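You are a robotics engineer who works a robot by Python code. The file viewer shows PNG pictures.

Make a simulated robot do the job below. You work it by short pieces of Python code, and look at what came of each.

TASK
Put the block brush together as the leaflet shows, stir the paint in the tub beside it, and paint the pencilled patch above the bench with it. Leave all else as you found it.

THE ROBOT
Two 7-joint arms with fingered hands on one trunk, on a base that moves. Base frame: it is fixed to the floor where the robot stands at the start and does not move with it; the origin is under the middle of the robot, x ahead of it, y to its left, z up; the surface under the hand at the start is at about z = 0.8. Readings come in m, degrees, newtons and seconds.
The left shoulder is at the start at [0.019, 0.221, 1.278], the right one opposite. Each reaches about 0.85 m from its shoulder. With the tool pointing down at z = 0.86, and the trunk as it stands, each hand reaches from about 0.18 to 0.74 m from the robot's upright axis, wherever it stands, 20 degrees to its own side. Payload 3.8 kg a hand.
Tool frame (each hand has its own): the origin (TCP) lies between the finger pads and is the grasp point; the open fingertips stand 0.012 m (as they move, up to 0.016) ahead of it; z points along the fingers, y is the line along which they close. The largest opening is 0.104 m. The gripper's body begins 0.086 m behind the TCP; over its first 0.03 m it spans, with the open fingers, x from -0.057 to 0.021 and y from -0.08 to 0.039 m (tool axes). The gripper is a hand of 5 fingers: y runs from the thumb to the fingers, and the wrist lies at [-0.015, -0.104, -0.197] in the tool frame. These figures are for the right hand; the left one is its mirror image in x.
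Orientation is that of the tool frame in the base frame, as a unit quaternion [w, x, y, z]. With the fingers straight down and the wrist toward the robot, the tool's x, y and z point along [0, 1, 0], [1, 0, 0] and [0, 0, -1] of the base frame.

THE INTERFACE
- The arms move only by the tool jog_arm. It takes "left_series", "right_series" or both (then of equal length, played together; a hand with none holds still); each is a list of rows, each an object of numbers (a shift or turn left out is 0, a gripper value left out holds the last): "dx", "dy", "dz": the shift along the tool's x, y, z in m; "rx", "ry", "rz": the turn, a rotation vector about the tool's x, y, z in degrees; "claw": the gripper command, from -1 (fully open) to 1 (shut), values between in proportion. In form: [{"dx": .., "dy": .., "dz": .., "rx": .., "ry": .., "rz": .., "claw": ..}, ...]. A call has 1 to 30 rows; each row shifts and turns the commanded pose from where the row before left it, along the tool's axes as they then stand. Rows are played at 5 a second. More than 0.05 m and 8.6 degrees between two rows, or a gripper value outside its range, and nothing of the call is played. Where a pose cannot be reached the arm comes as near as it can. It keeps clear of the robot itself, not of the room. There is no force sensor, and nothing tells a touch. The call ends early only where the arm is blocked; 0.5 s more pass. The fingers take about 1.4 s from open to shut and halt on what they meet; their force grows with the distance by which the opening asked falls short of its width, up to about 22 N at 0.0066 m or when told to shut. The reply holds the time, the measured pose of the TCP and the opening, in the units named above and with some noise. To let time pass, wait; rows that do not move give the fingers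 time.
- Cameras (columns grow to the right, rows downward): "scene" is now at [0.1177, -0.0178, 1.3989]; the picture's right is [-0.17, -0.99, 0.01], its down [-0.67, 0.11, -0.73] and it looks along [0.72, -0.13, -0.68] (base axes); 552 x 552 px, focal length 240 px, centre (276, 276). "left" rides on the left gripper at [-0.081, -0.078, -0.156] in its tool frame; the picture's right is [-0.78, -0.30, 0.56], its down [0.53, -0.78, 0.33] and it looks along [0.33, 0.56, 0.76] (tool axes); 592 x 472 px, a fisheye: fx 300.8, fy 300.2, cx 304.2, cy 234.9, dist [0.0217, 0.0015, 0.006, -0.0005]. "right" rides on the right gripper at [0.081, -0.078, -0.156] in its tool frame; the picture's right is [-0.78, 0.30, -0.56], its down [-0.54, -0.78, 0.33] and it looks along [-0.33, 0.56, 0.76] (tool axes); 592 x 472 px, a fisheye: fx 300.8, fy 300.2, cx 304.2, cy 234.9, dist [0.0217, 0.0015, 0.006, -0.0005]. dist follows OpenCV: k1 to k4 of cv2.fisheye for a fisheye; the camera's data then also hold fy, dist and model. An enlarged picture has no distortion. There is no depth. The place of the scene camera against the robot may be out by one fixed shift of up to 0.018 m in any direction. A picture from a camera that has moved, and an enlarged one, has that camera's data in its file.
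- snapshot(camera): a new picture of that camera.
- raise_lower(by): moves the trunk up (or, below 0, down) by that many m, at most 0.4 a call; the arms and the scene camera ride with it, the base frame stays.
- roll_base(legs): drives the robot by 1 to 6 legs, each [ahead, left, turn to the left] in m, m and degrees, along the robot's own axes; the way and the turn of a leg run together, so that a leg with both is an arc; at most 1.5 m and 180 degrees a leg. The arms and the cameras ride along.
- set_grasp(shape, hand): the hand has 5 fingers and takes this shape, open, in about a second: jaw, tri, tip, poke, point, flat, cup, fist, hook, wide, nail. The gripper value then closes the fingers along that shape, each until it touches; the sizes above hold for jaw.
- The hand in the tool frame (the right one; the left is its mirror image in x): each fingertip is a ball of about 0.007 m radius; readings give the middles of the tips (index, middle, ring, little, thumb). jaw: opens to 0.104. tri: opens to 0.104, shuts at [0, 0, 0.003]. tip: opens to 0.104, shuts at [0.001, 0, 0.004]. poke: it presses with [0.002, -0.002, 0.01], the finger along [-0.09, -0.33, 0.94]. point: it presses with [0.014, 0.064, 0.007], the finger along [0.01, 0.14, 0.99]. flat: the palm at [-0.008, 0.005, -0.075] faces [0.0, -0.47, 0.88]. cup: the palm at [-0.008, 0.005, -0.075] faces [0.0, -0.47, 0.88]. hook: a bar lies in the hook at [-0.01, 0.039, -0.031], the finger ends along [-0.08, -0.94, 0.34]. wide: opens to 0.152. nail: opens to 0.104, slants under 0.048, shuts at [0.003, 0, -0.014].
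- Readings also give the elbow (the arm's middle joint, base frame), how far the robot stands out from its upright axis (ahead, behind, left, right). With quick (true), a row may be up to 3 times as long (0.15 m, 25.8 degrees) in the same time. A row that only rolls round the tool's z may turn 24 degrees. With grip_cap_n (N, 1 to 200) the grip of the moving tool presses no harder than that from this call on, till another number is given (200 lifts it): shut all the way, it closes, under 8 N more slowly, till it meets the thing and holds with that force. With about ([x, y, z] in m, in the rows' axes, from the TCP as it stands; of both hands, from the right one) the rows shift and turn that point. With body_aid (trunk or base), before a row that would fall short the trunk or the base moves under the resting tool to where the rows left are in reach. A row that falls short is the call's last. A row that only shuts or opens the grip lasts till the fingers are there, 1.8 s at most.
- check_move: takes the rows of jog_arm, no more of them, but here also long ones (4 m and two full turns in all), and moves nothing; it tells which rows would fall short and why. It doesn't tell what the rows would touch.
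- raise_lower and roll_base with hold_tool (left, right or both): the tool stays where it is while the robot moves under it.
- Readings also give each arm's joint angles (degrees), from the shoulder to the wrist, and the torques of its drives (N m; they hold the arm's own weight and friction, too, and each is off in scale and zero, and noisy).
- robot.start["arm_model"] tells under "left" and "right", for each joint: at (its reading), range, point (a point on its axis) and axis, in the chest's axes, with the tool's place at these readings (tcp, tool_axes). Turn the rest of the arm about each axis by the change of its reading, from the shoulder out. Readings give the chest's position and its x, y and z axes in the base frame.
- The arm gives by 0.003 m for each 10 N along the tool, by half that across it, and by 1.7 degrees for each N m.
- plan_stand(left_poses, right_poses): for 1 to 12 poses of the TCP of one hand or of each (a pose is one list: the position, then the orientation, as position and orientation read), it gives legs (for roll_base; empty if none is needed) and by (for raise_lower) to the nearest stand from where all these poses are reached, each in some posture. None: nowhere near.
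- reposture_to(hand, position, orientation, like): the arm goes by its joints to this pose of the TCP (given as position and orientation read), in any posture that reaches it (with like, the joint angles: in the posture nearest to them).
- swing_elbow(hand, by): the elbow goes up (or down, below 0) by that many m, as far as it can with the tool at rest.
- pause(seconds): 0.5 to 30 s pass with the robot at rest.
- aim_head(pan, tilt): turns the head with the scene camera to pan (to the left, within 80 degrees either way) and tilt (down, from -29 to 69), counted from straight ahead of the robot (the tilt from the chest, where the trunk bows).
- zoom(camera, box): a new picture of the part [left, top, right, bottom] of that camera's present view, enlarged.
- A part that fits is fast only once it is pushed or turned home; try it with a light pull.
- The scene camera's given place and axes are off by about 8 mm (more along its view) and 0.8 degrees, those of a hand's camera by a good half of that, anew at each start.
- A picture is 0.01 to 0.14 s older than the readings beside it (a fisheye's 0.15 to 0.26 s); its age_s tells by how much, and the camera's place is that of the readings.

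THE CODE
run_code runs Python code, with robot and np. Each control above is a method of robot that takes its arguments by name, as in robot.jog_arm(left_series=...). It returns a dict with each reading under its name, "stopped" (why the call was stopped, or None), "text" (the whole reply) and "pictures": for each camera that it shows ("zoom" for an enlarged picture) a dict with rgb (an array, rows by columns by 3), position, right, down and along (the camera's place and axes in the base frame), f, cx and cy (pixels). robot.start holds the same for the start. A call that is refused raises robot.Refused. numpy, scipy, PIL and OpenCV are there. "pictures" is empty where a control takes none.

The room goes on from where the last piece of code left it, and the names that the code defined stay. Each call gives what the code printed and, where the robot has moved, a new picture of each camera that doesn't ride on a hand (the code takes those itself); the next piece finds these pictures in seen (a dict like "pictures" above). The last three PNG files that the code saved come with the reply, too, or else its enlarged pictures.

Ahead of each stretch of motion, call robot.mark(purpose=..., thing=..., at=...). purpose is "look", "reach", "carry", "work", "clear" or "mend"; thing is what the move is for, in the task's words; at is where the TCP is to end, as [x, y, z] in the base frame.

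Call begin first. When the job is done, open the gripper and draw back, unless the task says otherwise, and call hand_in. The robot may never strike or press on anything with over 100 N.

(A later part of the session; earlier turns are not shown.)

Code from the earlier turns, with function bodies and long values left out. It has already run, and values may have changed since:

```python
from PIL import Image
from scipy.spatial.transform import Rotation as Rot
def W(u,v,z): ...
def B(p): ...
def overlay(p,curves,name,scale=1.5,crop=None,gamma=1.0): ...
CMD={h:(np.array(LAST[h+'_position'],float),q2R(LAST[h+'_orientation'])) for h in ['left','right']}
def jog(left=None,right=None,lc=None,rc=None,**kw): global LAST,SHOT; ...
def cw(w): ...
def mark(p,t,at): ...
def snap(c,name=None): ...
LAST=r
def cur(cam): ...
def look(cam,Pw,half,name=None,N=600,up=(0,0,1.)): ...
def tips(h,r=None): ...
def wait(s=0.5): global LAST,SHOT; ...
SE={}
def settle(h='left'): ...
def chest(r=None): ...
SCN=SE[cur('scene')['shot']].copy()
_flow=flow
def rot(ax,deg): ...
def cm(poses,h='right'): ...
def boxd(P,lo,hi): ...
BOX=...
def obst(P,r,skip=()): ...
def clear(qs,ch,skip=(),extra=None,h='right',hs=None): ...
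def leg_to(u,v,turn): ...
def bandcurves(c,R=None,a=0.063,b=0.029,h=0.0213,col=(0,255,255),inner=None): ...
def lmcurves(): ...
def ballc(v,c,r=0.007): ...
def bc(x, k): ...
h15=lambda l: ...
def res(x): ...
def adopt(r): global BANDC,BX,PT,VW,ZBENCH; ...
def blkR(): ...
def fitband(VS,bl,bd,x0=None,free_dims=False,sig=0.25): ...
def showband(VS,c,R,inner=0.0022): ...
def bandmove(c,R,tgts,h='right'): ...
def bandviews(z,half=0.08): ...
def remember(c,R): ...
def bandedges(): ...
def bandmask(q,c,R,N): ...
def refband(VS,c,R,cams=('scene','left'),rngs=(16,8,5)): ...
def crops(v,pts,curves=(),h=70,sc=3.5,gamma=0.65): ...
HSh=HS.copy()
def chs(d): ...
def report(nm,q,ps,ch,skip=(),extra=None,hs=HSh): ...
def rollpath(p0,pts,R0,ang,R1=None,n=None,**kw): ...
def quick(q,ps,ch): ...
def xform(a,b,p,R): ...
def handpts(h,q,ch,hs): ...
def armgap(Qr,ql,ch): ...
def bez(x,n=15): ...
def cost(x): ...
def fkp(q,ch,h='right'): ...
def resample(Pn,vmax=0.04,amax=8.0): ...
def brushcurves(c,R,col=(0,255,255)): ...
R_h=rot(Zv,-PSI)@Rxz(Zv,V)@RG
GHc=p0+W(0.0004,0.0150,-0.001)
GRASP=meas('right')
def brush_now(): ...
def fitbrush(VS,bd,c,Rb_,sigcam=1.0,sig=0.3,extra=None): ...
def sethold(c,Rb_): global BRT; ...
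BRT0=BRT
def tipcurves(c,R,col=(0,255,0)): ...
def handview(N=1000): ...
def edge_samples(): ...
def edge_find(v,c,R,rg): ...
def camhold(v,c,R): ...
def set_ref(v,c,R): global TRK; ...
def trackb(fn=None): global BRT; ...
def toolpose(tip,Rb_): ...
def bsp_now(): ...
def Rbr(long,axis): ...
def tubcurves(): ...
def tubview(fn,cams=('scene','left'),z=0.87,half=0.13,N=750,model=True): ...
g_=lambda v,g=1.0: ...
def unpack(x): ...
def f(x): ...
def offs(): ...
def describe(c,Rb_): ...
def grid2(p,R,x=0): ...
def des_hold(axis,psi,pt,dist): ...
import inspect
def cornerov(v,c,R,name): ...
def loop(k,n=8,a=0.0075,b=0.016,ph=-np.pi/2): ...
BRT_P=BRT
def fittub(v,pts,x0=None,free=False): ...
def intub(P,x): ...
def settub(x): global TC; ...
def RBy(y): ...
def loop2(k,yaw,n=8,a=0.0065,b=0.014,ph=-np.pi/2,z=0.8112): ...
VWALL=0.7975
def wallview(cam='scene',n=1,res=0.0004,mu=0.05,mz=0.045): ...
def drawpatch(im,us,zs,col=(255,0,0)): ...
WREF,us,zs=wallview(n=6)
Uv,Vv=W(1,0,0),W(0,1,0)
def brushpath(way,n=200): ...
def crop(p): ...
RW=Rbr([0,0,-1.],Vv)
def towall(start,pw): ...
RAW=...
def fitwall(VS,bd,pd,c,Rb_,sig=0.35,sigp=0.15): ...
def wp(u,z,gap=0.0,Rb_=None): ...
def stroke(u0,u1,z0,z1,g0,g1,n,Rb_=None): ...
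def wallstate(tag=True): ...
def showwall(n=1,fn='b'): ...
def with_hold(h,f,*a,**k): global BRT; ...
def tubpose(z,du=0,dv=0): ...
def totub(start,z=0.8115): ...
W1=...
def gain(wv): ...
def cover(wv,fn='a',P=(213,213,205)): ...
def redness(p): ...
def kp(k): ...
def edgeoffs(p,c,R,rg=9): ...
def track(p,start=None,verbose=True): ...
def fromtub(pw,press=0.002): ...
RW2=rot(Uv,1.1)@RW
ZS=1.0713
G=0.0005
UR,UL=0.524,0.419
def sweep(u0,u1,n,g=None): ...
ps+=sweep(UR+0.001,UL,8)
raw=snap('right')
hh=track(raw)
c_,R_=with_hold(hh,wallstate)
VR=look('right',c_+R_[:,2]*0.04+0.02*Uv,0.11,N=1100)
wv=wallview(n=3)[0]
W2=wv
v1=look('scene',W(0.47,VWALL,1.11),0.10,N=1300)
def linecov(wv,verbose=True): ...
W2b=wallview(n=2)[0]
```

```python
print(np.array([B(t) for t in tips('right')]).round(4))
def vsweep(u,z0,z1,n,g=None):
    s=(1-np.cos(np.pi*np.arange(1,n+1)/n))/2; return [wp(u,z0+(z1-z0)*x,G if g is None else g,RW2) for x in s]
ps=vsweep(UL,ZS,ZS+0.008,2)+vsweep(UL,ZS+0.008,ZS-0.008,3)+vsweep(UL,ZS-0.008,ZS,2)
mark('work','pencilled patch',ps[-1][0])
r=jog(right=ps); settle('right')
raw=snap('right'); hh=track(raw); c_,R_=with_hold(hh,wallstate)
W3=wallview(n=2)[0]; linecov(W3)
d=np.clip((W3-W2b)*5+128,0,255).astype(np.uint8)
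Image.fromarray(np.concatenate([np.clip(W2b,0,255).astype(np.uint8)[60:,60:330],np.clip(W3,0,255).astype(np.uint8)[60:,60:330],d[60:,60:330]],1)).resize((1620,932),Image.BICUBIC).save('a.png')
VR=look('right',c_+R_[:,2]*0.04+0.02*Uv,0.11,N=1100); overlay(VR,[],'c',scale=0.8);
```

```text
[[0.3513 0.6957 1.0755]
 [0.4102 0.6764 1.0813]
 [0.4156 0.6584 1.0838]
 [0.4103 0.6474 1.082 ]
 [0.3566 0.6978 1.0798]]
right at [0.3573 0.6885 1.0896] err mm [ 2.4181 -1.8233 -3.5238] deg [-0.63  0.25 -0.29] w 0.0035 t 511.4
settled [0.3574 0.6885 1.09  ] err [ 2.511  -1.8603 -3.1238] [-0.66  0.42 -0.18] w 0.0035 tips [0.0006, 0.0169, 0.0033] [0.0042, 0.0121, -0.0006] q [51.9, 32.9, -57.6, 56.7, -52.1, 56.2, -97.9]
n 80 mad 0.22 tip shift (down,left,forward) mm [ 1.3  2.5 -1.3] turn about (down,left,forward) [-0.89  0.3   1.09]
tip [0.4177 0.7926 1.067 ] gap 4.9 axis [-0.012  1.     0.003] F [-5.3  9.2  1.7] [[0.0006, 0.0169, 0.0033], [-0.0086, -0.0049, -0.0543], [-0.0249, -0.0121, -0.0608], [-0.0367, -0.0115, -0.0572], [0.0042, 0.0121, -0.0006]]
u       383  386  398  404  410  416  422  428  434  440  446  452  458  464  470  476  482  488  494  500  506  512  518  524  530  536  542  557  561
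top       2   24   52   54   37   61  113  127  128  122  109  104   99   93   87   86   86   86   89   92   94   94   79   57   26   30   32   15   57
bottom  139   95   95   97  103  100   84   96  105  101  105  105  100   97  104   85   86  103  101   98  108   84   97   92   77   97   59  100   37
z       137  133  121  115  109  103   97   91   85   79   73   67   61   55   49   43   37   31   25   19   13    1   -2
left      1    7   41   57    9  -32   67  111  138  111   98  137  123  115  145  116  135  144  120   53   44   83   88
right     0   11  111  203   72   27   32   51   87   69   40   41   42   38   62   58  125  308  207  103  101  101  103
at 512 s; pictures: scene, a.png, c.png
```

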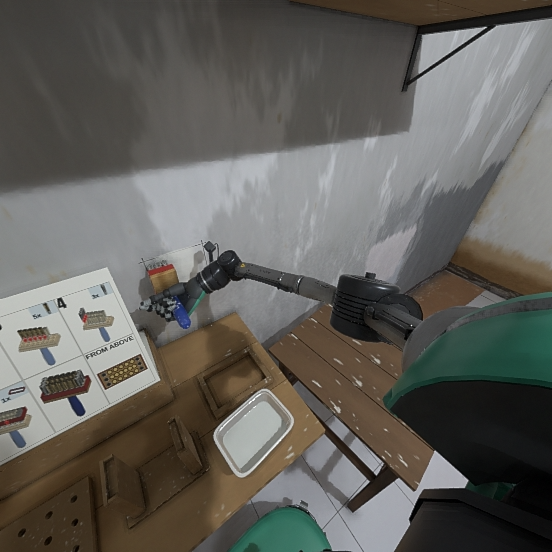

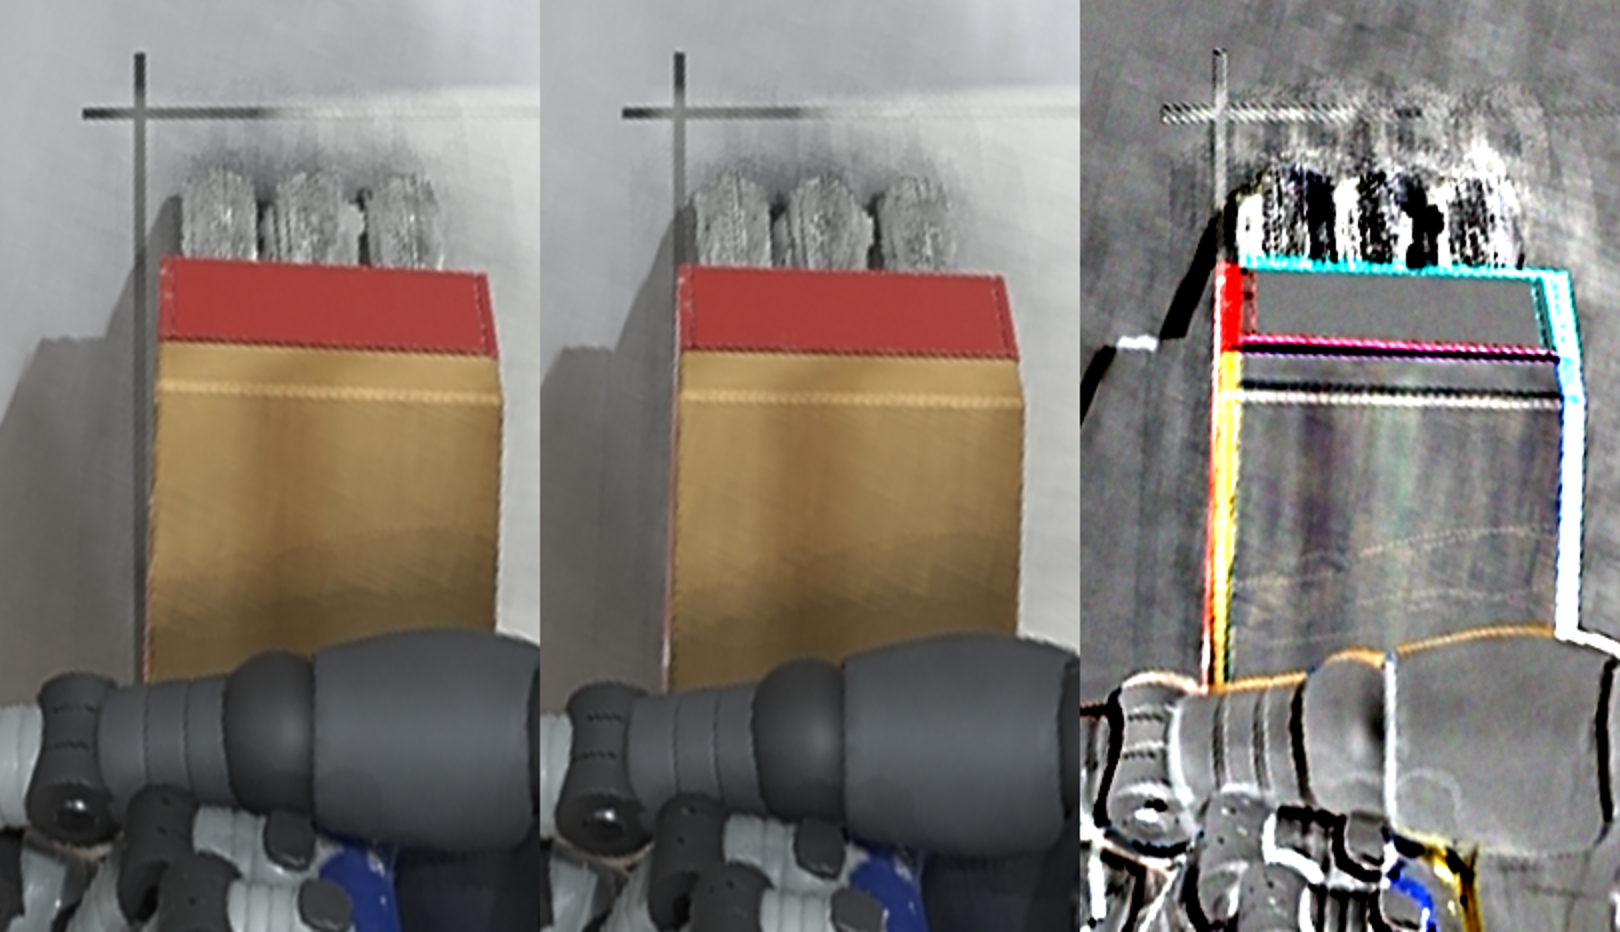

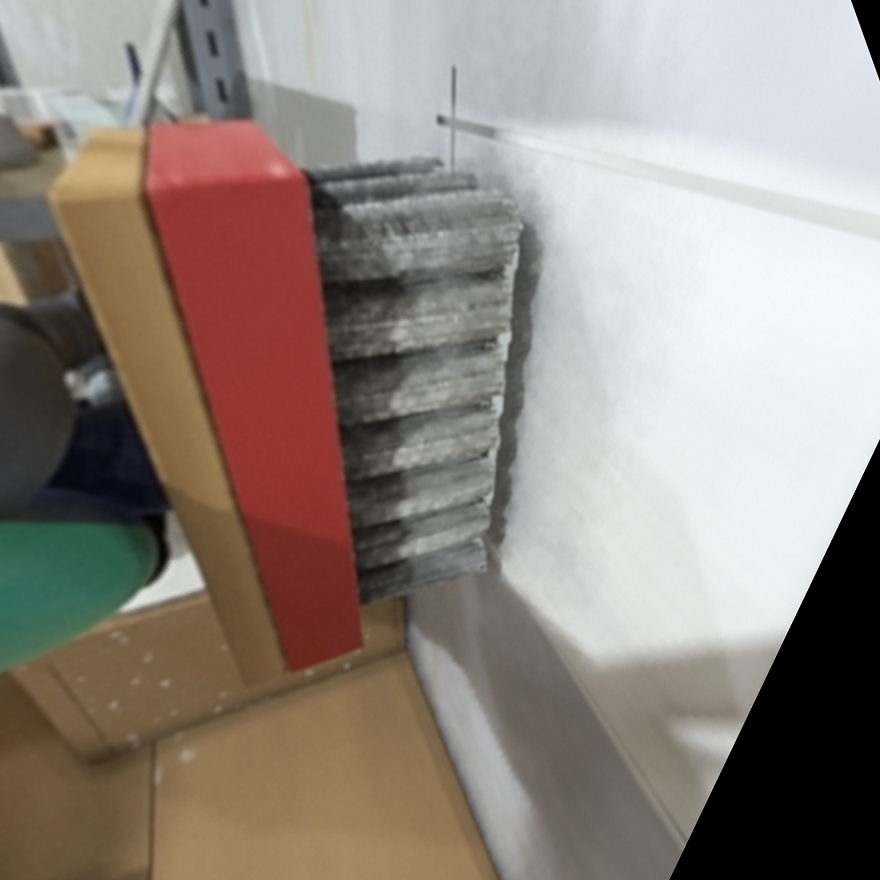

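```python
G=-0.001
ps=sweep(UL,UR,7)
mark('work','pencilled patch',ps[-1][0])
r=jog(right=ps); settle('right')
raw=snap('right'); hh=track(raw); c_,R_=with_hold(hh,wallstate)
def gain(wv):
    m=np.zeros(wv.shape[:2],bool); m[:50,:250]=True
    return (WREF[m].mean(0)/wv[m].mean(0))
W4=wallview(n=3)[0]; linecov(W4)
w=W4*gain(W4)
Image.fromarray(np.concatenate([np.clip(w,0,255).astype(np.uint8),np.clip((w-150)*3.2,0,255).astype(np.uint8)],1)).save('a.png')
Image.fromarray(np.clip((w-W1*gain(W1))*5+128,0,255).astype(np.uint8)).save('b.png')
VR=look('right',c_+R_[:,2]*0.04+0.02*Uv,0.11,N=1100); overlay(VR,[],'c',scale=0.8);
```

```text
right at [0.4597 0.6893 1.0913] err mm [-0.1352 -2.5299 -1.8238] deg [-0.54  0.26  0.36] w 0.0035 t 513.7
settled [0.4597 0.6893 1.0913] err [-0.1352 -2.5299 -1.8238] [-0.55  0.28  0.21] w 0.0035 tips [0.0006, 0.0169, 0.0033] [0.0042, 0.0121, -0.0006] q [52.3, 37.9, -53.7, 47.6, -48.8, 69.0, -105.7]
n 80 mad 0.21 tip shift (down,left,forward) mm [ 1.4  6.2 -1.5] turn about (down,left,forward) [-2.14  0.34  1.46]
tip [0.5157 0.7937 1.0685] gap 3.8 axis [-0.041  0.999  0.004] F [1.8 8.1 0.1] [[0.0006, 0.0169, 0.0033], [-0.0086, -0.0049, -0.0543], [-0.0249, -0.0121, -0.0608], [-0.0367, -0.0115, -0.0572], [0.0042, 0.0121, -0.0006]]
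u       383  386  398  404  410  416  422  428  434  440  446  452  458  464  470  476  482  488  494  500  506  512  518  524  530  536  542  557  561
top       1   27   61   59   51   57   91  109  114  107  102   95   91   92   89   87   93   88   95   99  110  107   91   66   33   36   37   25    1
bottom    0    4   58   52   45   48   75   92  103  108  110  108  119  128   80  112  101  105   70   61   90  104  104   93  101  129  127  119  118
z       137  133  121  115  109  103   97   91   85   79   73   67   61   55   49   43   37   31   25   19   13    1   -2
left      1    7   57   58   55   51   49   61   68   70   70   68   68   65   61   54   44   48   51   58   59    0   -1
right     1   14   37   42   34   63   95  100   97  102  112  104  103  110  112  107  104  100  113  182   85    7   18
at 514 s; pictures: scene, a.png, b.png, c.png
```

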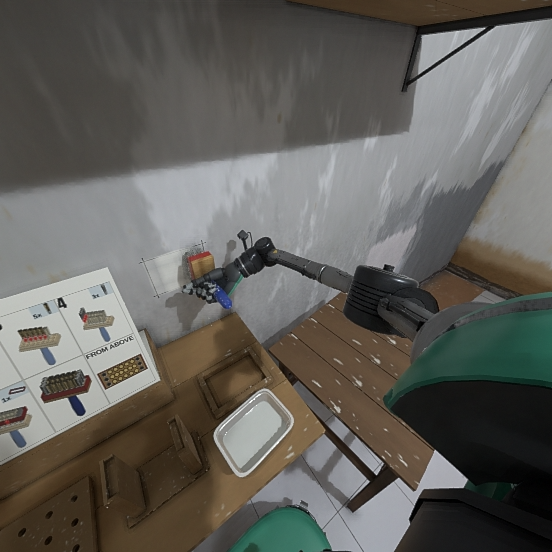

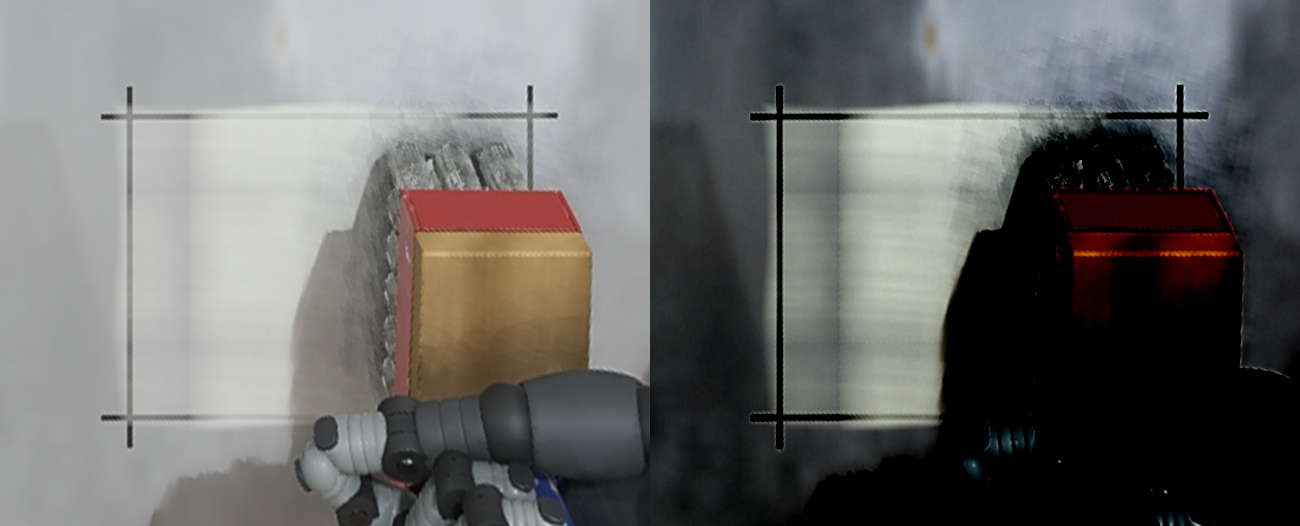

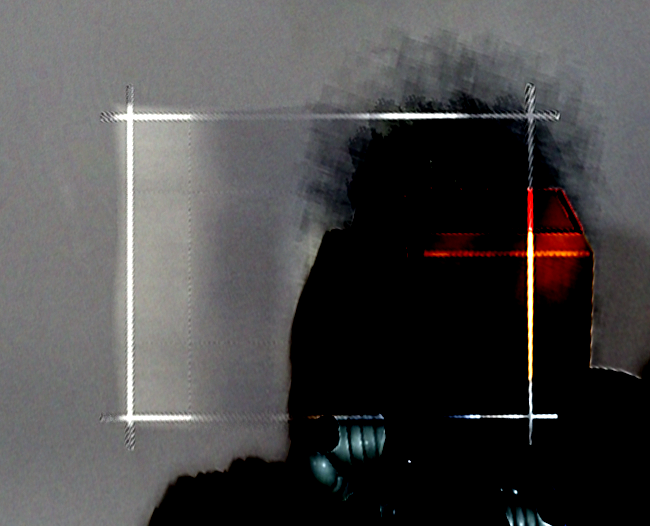

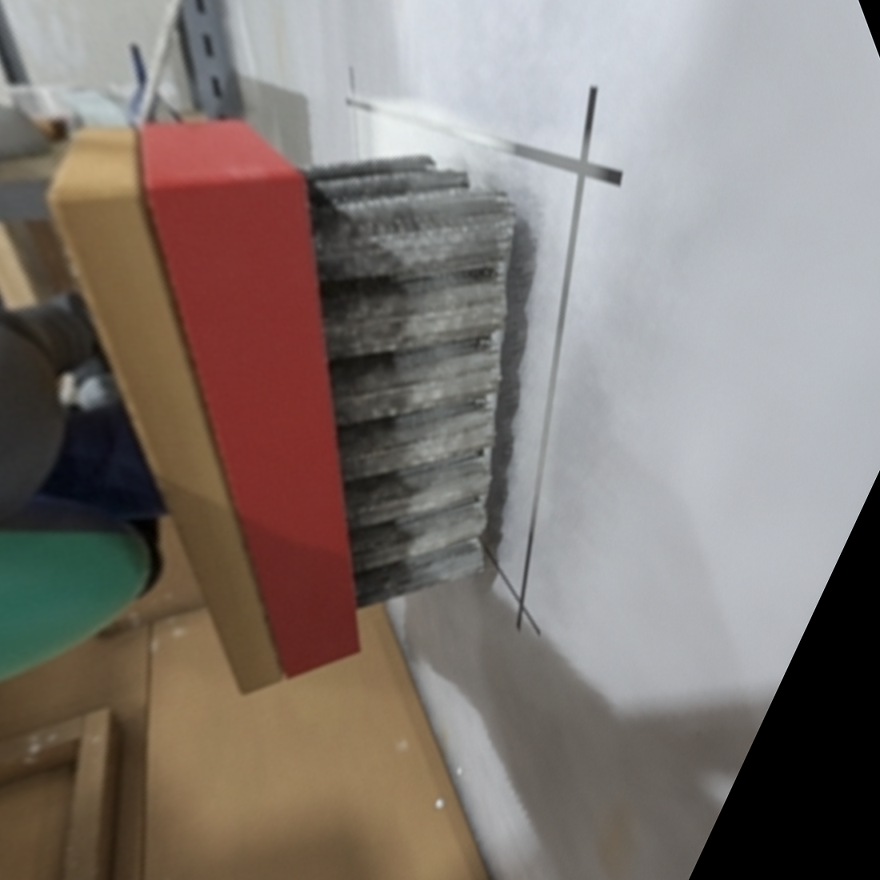

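```python
UE=0.536; A=0.011
ps=[wp(0.531,ZS+0.004,G,RW2),wp(UE,ZS+A,G,RW2)]
for k in range(3): ps+=vsweep(UE,ZS+A,ZS-A,3)+(vsweep(UE,ZS-A,ZS+A,3) if k<2 else [])
ps+=vsweep(UE,ZS-A,ZS,2)
q0=np.array(LAST['right_joint angles']); report('s',q0,ps,chest(),skip=('head',)); print(len(ps))
mark('work','pencilled patch',ps[-1][0])
r=jog(right=ps); settle('right')
raw=snap('right'); hh=track(raw); c_,R_=with_hold(hh,wallstate)
W5=wallview(n=2)[0]; linecov(W5)
w=W5*gain(W5)
Image.fromarray(np.clip(w,0,255).astype(np.uint8)).resize((1170,947),Image.BICUBIC).save('a.png')
VR=look('right',c_+R_[:,2]*0.04+0.02*Uv,0.11,N=1100); overlay(VR,[],'c',scale=0.8);
```

```text
s      19 [  53.   38.  -53.   45.  -49.   71. -107.] err 0.000 marg 40 body 0.289 dq 3 {'wall': 0.03}
19
right at [0.4739 0.6913 1.0893] err mm [ 2.0109 -0.5154 -3.8238] deg [-0.77  0.49 -0.57] w 0.0035 t 518.4
settled [0.4739 0.6913 1.0897] err [ 2.1039 -0.5524 -3.4238] [-0.82  0.42 -0.75] w 0.0035 tips [0.0003, 0.0177, 0.0042] [0.0042, 0.0121, -0.0006] q [52.1, 38.3, -52.6, 46.1, -48.8, 70.2, -106.3]
n 80 mad 0.18 tip shift (down,left,forward) mm [ 1.2  3.7 -1.9] turn about (down,left,forward) [-1.27  0.31  1.93]
tip [0.5341 0.7942 1.0666] gap 3.3 axis [-0.009  1.     0.   ] F [-0.3  6.2  3.7] [[0.0003, 0.0177, 0.0042], [-0.0086, -0.0049, -0.0543], [-0.0249, -0.0121, -0.0608], [-0.0367, -0.0115, -0.0572], [0.0042, 0.0121, -0.0006]]
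u       383  386  398  404  410  416  422  428  434  440  446  452  458  464  470  476  482  488  494  500  506  512  518  524  530  536  542  557  561
top       1   25   60   58   50   55   91  108  114  106  102   95   91   89   86   85   87   90   94   98  100  103   91   88   84   95  107   69    3
bottom   -1    4   58   53   46   47   76   93  103  109  110  112  114  120  121  125  145   84   95  100   98   42   85  103  108   96   94  112  116
z       137  133  121  115  109  103   97   91   85   79   73   67   61   55   49   43   37   31   25   19   13    1   -2
left      0    8   57   57   56   51   50   61   69   71   69   68   68   65   61   55   44   48   51   58   58   -1   -1
right     0   37  114  144  146   -1   92  100  101   99   81   84   84   91   95   97   80   97   84  111   11   23   70
at 519 s; pictures: scene, a.png, c.png
```

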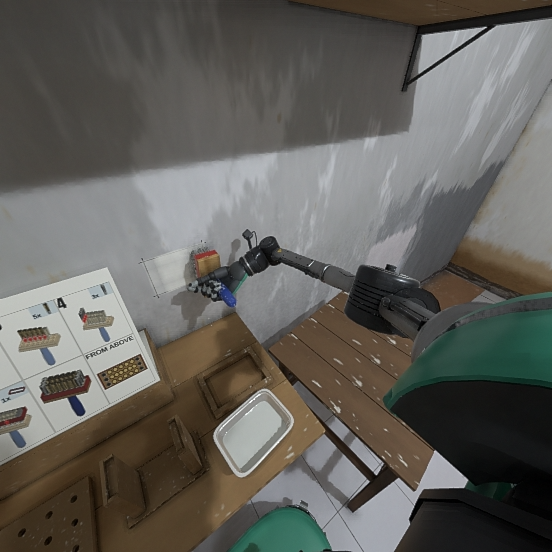

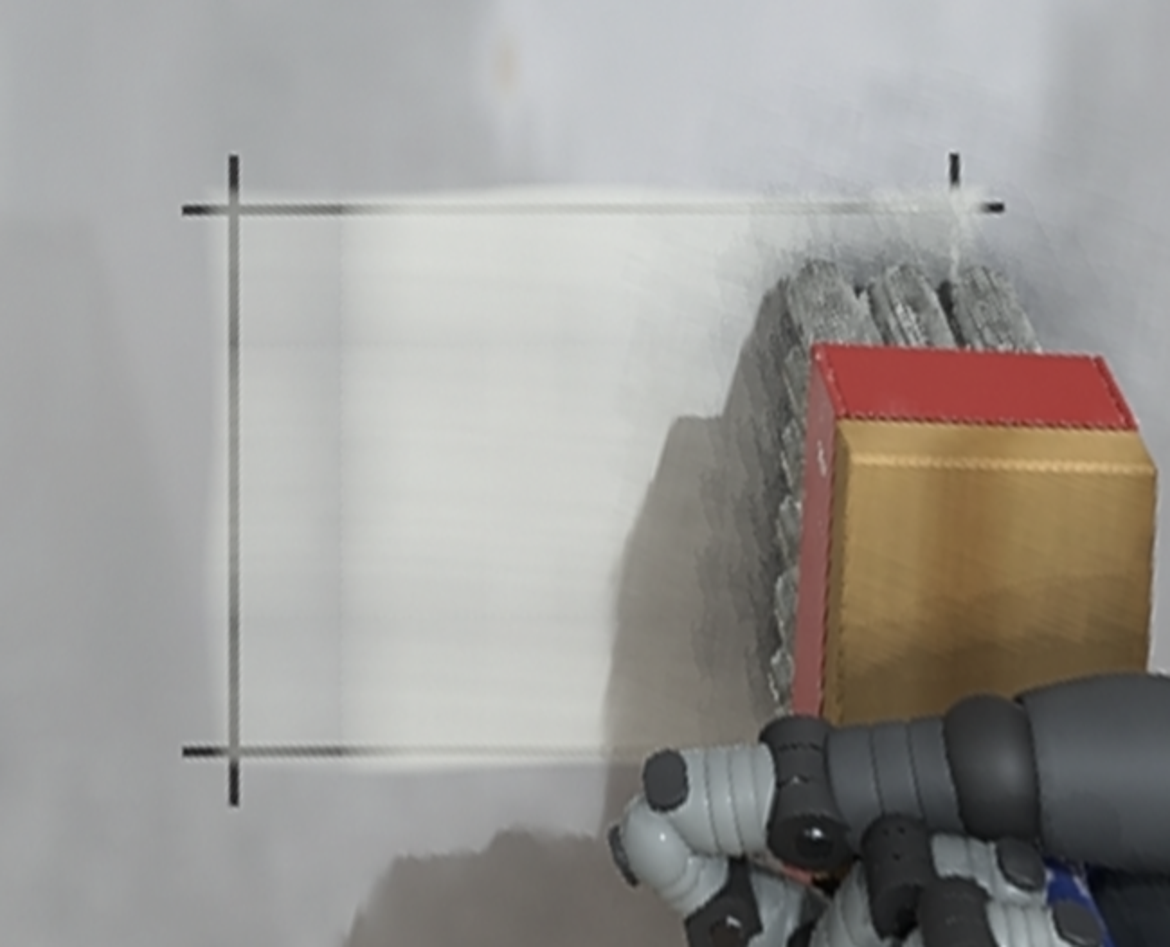

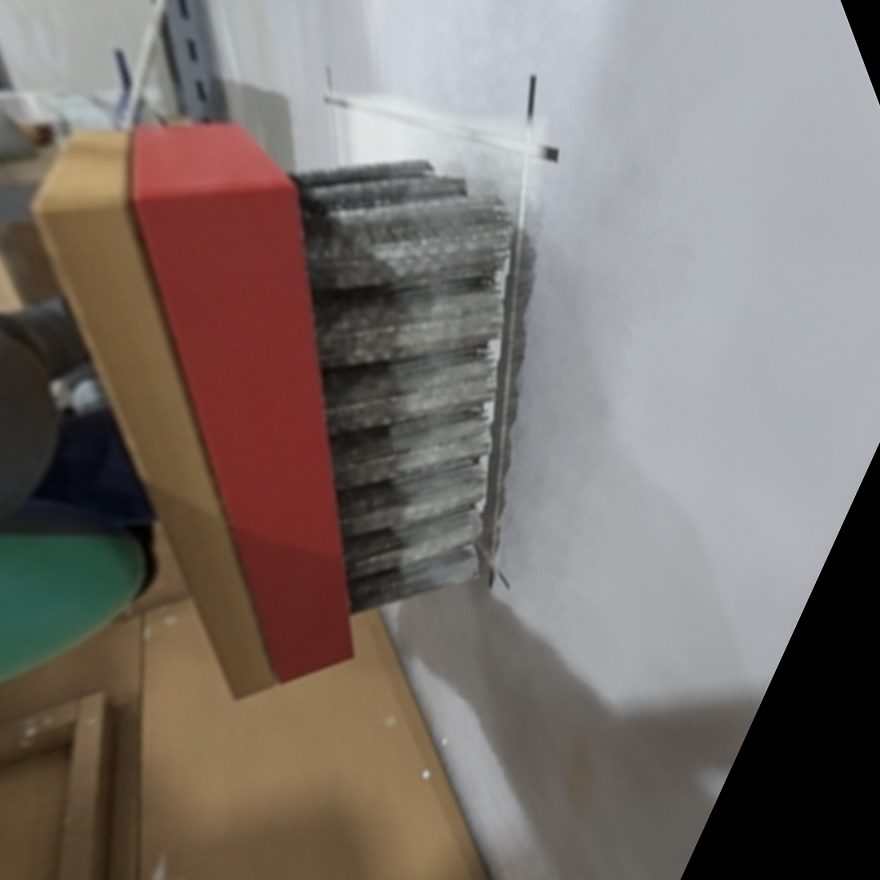

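```python
UE=0.411; ZS=1.072
ps=sweep(0.536,UE,8)+vsweep(UE,ZS,ZS+A,2)
for k in range(2): ps+=vsweep(UE,ZS+A,ZS-A,3)+vsweep(UE,ZS-A,ZS+A,3)
ps+=vsweep(UE,ZS+A,ZS-0.003,3)
q0=np.array(LAST['right_joint angles'])
HSp=np.vstack([[[0.0003,0.0177,0.0042,0.009],[0.0042,0.0121,-0.0006,0.009]],HSh[4:]])
report('s',q0,ps,chest(),skip=('head',),hs=HSp); print(len(ps))
mark('work','pencilled patch',ps[-1][0])
r=jog(right=ps); settle('right')
raw=snap('right'); hh=track(raw); c_,R_=with_hold(hh,wallstate)
W6=wallview(n=2)[0]; linecov(W6)
w=W6*gain(W6)
Image.fromarray(np.clip(w,0,255).astype(np.uint8)).resize((1170,947),Image.BICUBIC).save('a.png')
VR=look('right',c_+R_[:,2]*0.04+0.02*Uv,0.11,N=1100); overlay(VR,[],'c',scale=0.8);
```

```text
s      25 [ 52.  31. -57.  55. -54.  56. -98.] err 0.000 marg 44 body 0.283 dq 3 {'wall': 0.03, 'board': 0.013}
25
right at [0.3479 0.6901 1.0917] err mm [ 1.0374 -1.7446  0.8762] deg [-0.52  0.08 -0.48] w 0.0035 t 524.4
settled [0.348  0.6901 1.0917] err [ 1.1672 -1.6886  0.8762] [-0.55 -0.01 -0.5 ] w 0.0035 tips [0.0003, 0.0177, 0.0042] [0.0042, 0.0121, -0.0006] q [51.4, 31.6, -56.1, 56.9, -54.8, 55.7, -96.4]
n 80 mad 0.21 tip shift (down,left,forward) mm [-0.1  2.7 -2.2] turn about (down,left,forward) [-0.85 -0.24  1.91]
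tip [0.4089 0.7931 1.0707] gap 4.4 axis [-0.006  1.     0.014] F [-4.7  9.2 -2.1] [[0.0003, 0.0177, 0.0042], [-0.0086, -0.0049, -0.0543], [-0.0249, -0.0121, -0.0608], [-0.0367, -0.0115, -0.0572], [0.0042, 0.0121, -0.0006]]
u       383  386  398  404  410  416  422  428  434  440  446  452  458  464  470  476  482  488  494  500  506  512  518  524  530  536  542  557  561
top       3   55  142  124  129  124  128  134  129  118  117  100   96   91   84   84   85   86   90   92   93   96   89   79   70   81   86  -57  115
bottom   99   97  114  120  136  110  111  111  112  112  115  109   90  138   93  100   99  102   67   92   86  103   93   84   82   81   85  185  103
z       137  133  121  115  109  103   97   91   85   79   73   67   61   55   49   43   37   31   25   19   13    1   -2
left      1   25  141   94   95  153   98  101   98  106  105  105   95   96   97   94   92   98   91  101  139  181  113
right     0   32   95  140  219  -99  240  204  153   95   39    3  -48   76   96  128  124  143  195  129  134  178  151
at 525 s; pictures: scene, a.png, c.png
```

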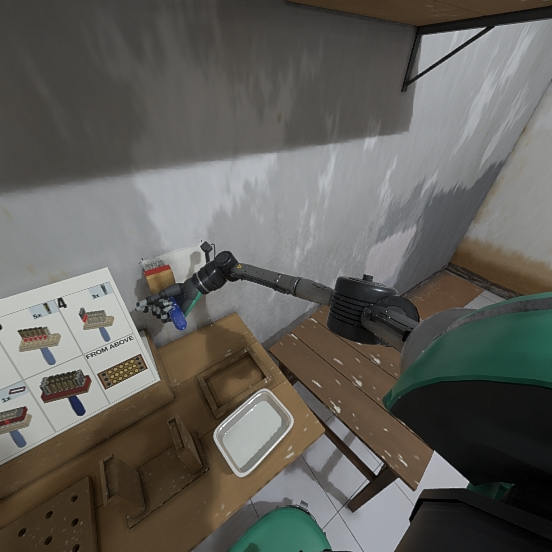

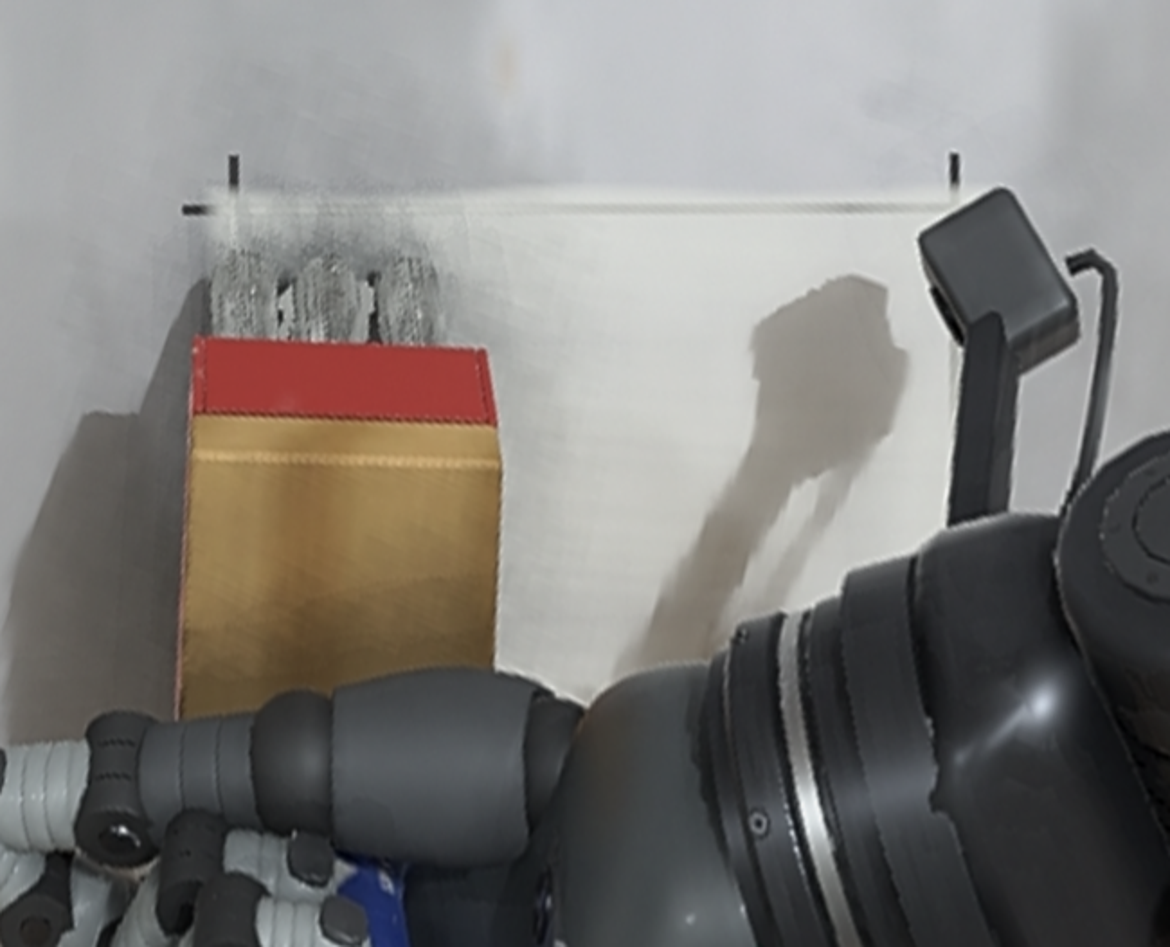

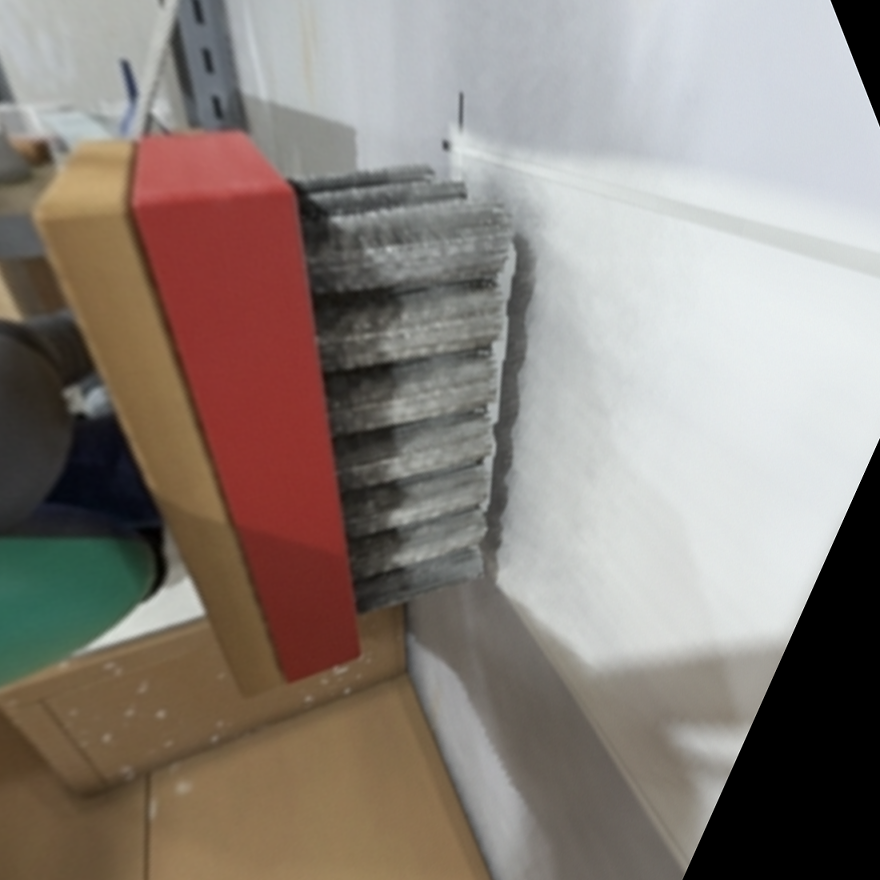

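```python
BRT_W2=hh
start=CMD['right']
BRT_T=((BRT_P[0]+2*hh[0])/3,hh[1]@Rot.from_rotvec(Rot.from_matrix(hh[1].T@BRT_P[1]).as_rotvec()/3).as_matrix())
upp=tubpose(0.872)
back=_flow(upp,[upp[0]+[0,0,0.07]+0.02*Vv,start[0]-0.07*Vv+0.025*Uv,start[0]],start[1],rot=(0.07,0.84),rad=0.06,v0=0.015,v1=0.012)
ps=back[::-1][1:]+[upp]
q0=np.array(LAST['right_joint angles'])
report('back',q0,ps,chest(),skip=('head','wall'),extra=bsp_now(),hs=HSp); report('back',q0,ps[:-3],chest(),skip=('head','wall'),extra=bsp_now(),hs=HSp); t=cm(ps); print(t[:60],len(ps))
if t.startswith('every row'):
    mark('carry','brush',ps[-1][0])
    r=jog(right=ps); settle('right')
    raw=snap('right'); hh=track(raw)
    def gain(wv):
        m=np.zeros(wv.shape[:2],bool); m[:60]=True; m[-50:]=True
        return (WREF[m].mean(0)/wv[m].mean(0))
    W7=wallview(n=4)[0]; linecov(W7); cover(W7,'b',P=(222,224,218))
    Image.fromarray(np.clip(W7*gain(W7),0,255).astype(np.uint8)).resize((1170,947),Image.BICUBIC).save('a.png')
    SE[cur('scene')['shot']]=SCN.copy(); look('scene',W(0.47,0.62,0.82),0.2,'c',N=1200)
```

```text
back   18 [-39.  38. -12. 119.   6.   8. -81.] err 0.000 marg 21 body 0.275 dq 8 {'bench': 0.065, 'standR': 0.064, 'tub': 0.008, 'frame': 0.078, 'board': 0.018}
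back   15 [-37.  47. -10. 123.   3.  10. -82.] err 0.000 marg 21 body 0.285 dq 8 {'standR': 0.078, 'tub': 0.045, 'board': 0.018}
every row is in reach
right fingertips at the last pose, as  18
right at [0.4802 0.4532 0.9749] err mm [ 1.1128  1.1581 -0.5874] deg [ 0.29  0.02 -0.01] w 0.0035 t 528.9
settled [0.48   0.4533 0.9753] err [ 0.927   1.232  -0.1874] [0.27 0.03 0.15] w 0.0035 tips [0.0003, 0.0177, 0.0042] [0.0042, 0.0121, -0.0006] q [-39.3, 38.2, -11.7, 119.2, 6.3, 9.1, -81.4]
n 80 mad 0.31 tip shift (down,left,forward) mm [ 0.1  2.9 -1.8] turn about (down,left,forward) [-0.99 -0.35  1.75]
u       383  386  398  404  410  416  422  428  434  440  446  452  458  464  470  476  482  488  494  500  506  512  518  524  530  536  542  557  561
top       0   52  111  109  100   94  104  112  113  106  102   94   89   86   83   82   83   84   88   91   92   95   87   79   71   80   86   53    1
bottom    0   10  116  106   91   80   87   96  103  108  110  112  115  120  122  118  125  120  119  112  106  104   97   98   88  100  115   12   -1
z       137  133  121  115  109  103   97   91   85   79   73   67   61   55   49   43   37   31   25   19   13    1   -2
left      1   17   99  102  101   95   89   95  103  108  108  105  103   95   89   83   80   89   95  106  108   -1   -2
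right     0   32   86   86   83   75   77   84   93  101   99   97   96   90   85   78   70   84   91  103  108   -1   -1
u       382  388  394  400  406  412  418  424  430  436  442  448  454  460  466  472  478  484  490  496  502  508  514  520  526  532  538  544  550  556  562
top      -1   75   89   89   82   74   76   82   88   89   89   90   88   88   88   87   86   86   86   88   88   88   87   81   74   75   82   89   89   81    3
z1.10     1   32   72   72   65   57   63   71   75   74   75   77   81   80   74   75   75   82   82   79   83   84   82   76   70   71   78   85   93   36    0
z1.055    0   64   81   81   74   65   68   76   83   83   83   84   84   84   82   83   82   84   84   82   81   81   80   75   66   65   74   82   81   73    0
z1.025   -1   37   69   70   63   54   57   64   71   72   72   72   73   73   73   72   72   74   73   73   72   72   71   65   57   56   64   73   72   48    0
bottom   -2   36   82   84   78   70   70   77   82   83   81   81   80   79   78   79   81   83   83   84   83   83   81   76   69   68   75   79   78   42    4
z       138  132  126  120  114  108  102   96   90   84   78   72   66   60   54   48   42   36   30   24   18   12    6    0
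left      0   47   92   89   87   84   77   75   80   85   88   89   87   89   86   82   75   68   76   77   83   83   73    0
right     1   70   87   88   86   81   75   75   79   82   88   85   87   89   86   81   73   66   77   81   85   86   60    0
thick [216.9603 219.4771 214.7183] [215.4011 217.9097 212.7271] gain [1.0406 1.0408 1.0409]
at 529 s; pictures: scene, b.png, a.png, c.png
```

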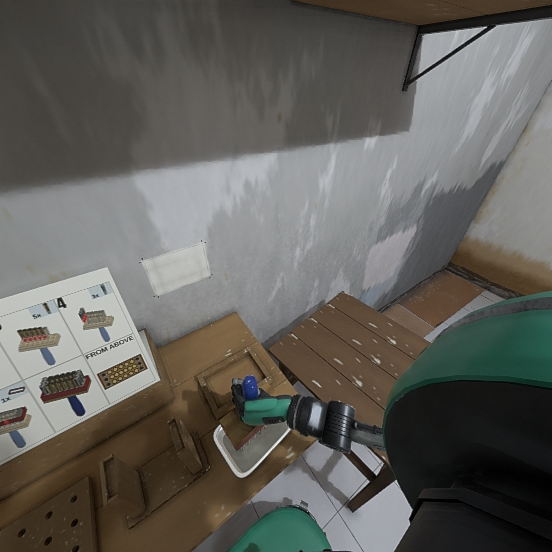

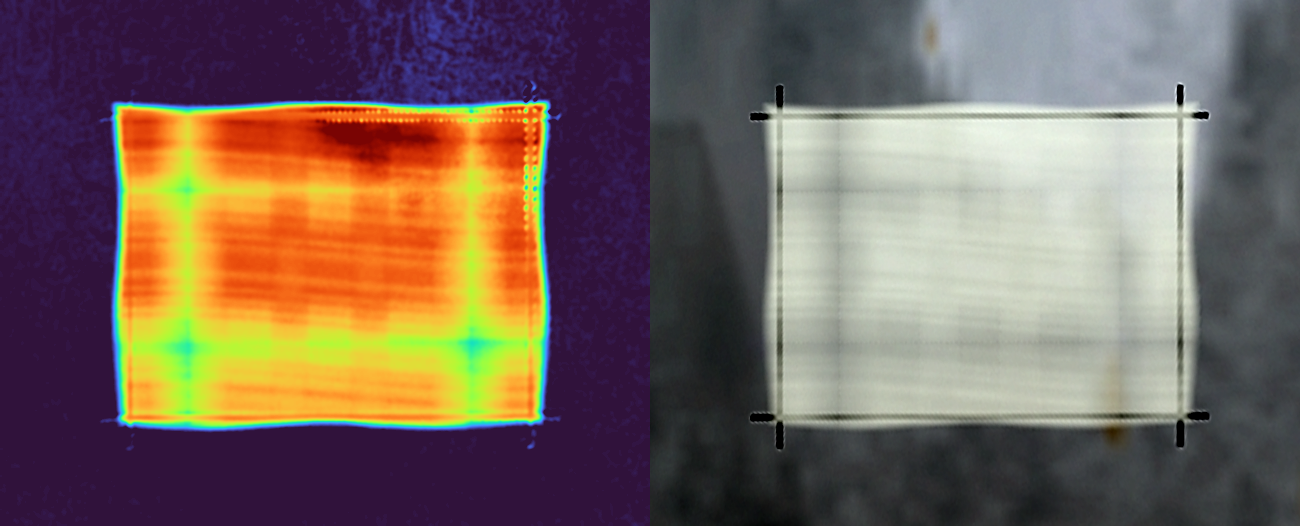

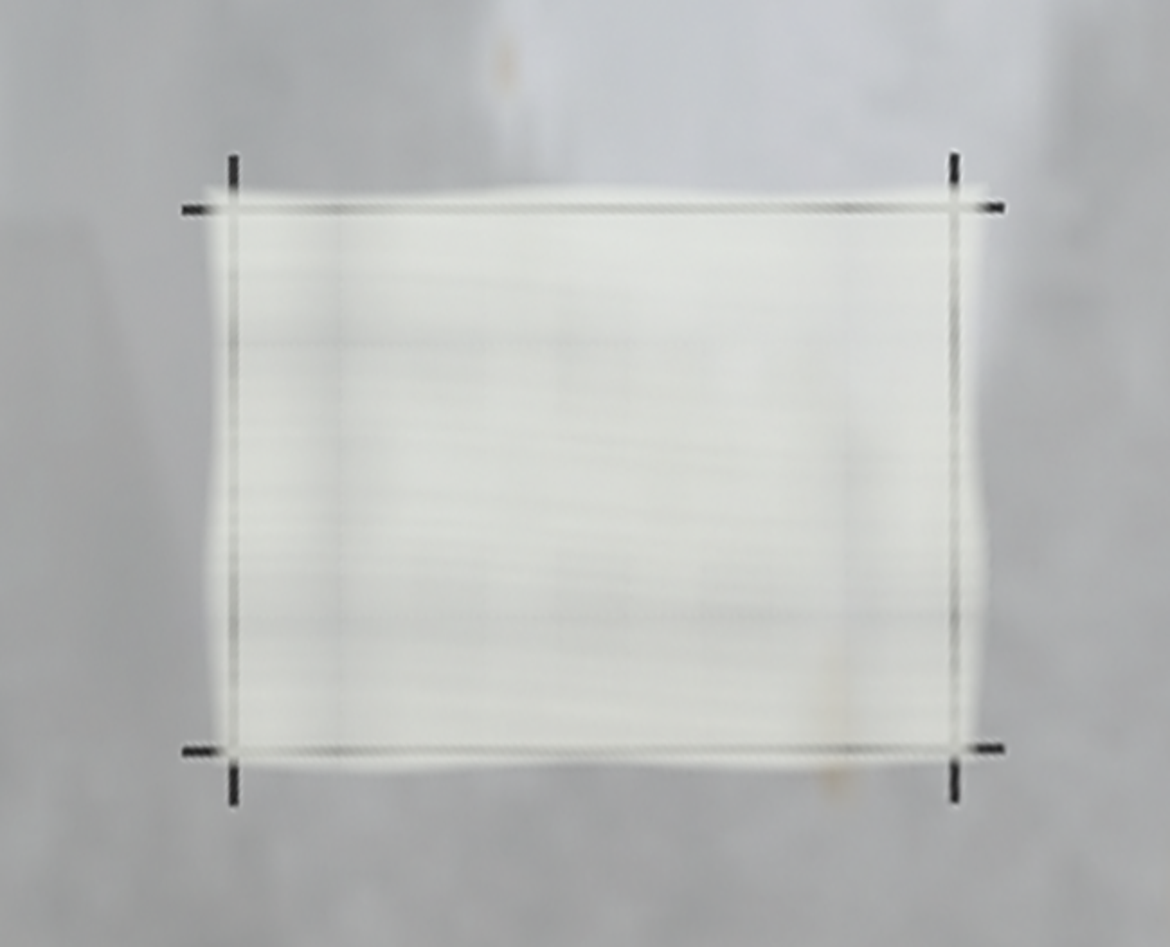

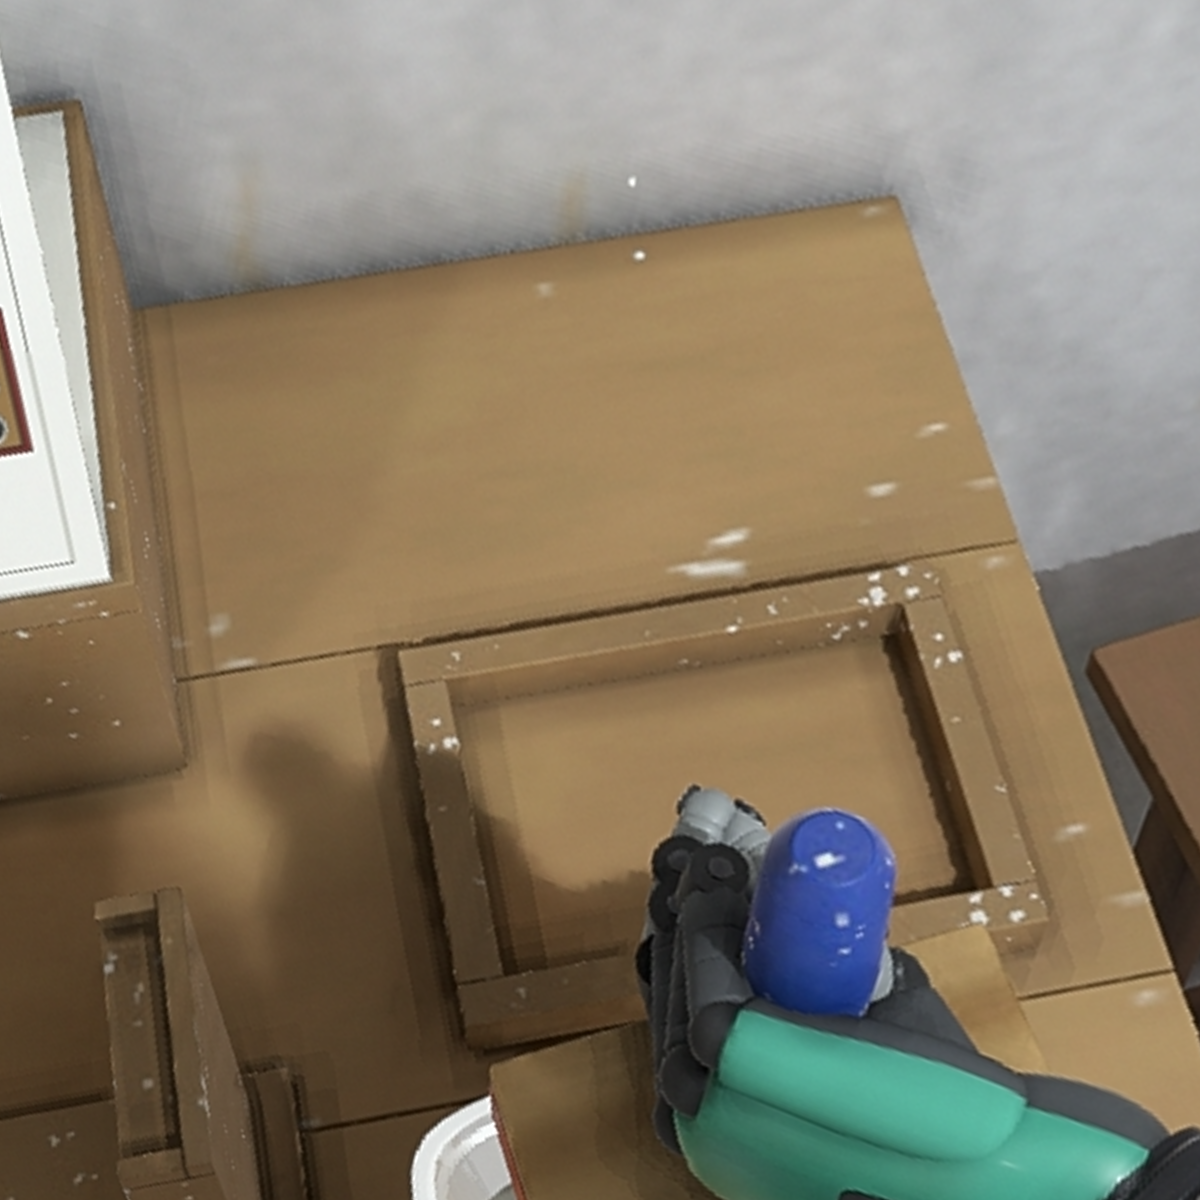

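```python
BRT=hh
SE[cur('scene')['shot']]=SCN.copy()
c_,R_=brush_now(); print(B(c_),[B(R_[:,i]).round(3) for i in range(3)])
VS={k:look(k,c_-[0,0,0.02],0.12,N=1100) for k in ('scene','left','right')}
for k,n in zip(VS,'abc'): cornerov(VS[k],c_,R_,n)
print('BRT0',BRT0,'GRASP',B(GRASP) if np.shape(GRASP)==(3,) else GRASP,'R_h',[B(R_h[:,i]).round(3) for i in range(3)])
print('GHc',GHc)
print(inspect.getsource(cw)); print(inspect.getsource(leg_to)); print(BOX)
```

```text
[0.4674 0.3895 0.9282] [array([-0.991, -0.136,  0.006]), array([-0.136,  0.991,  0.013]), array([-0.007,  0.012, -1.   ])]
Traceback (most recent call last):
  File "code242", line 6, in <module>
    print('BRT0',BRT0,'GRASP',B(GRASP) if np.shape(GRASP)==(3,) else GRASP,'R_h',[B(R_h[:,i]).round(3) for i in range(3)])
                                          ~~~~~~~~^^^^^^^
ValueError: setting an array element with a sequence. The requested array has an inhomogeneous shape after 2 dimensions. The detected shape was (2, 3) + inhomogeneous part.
at 529 s; pictures: a.png, b.png, c.png
```

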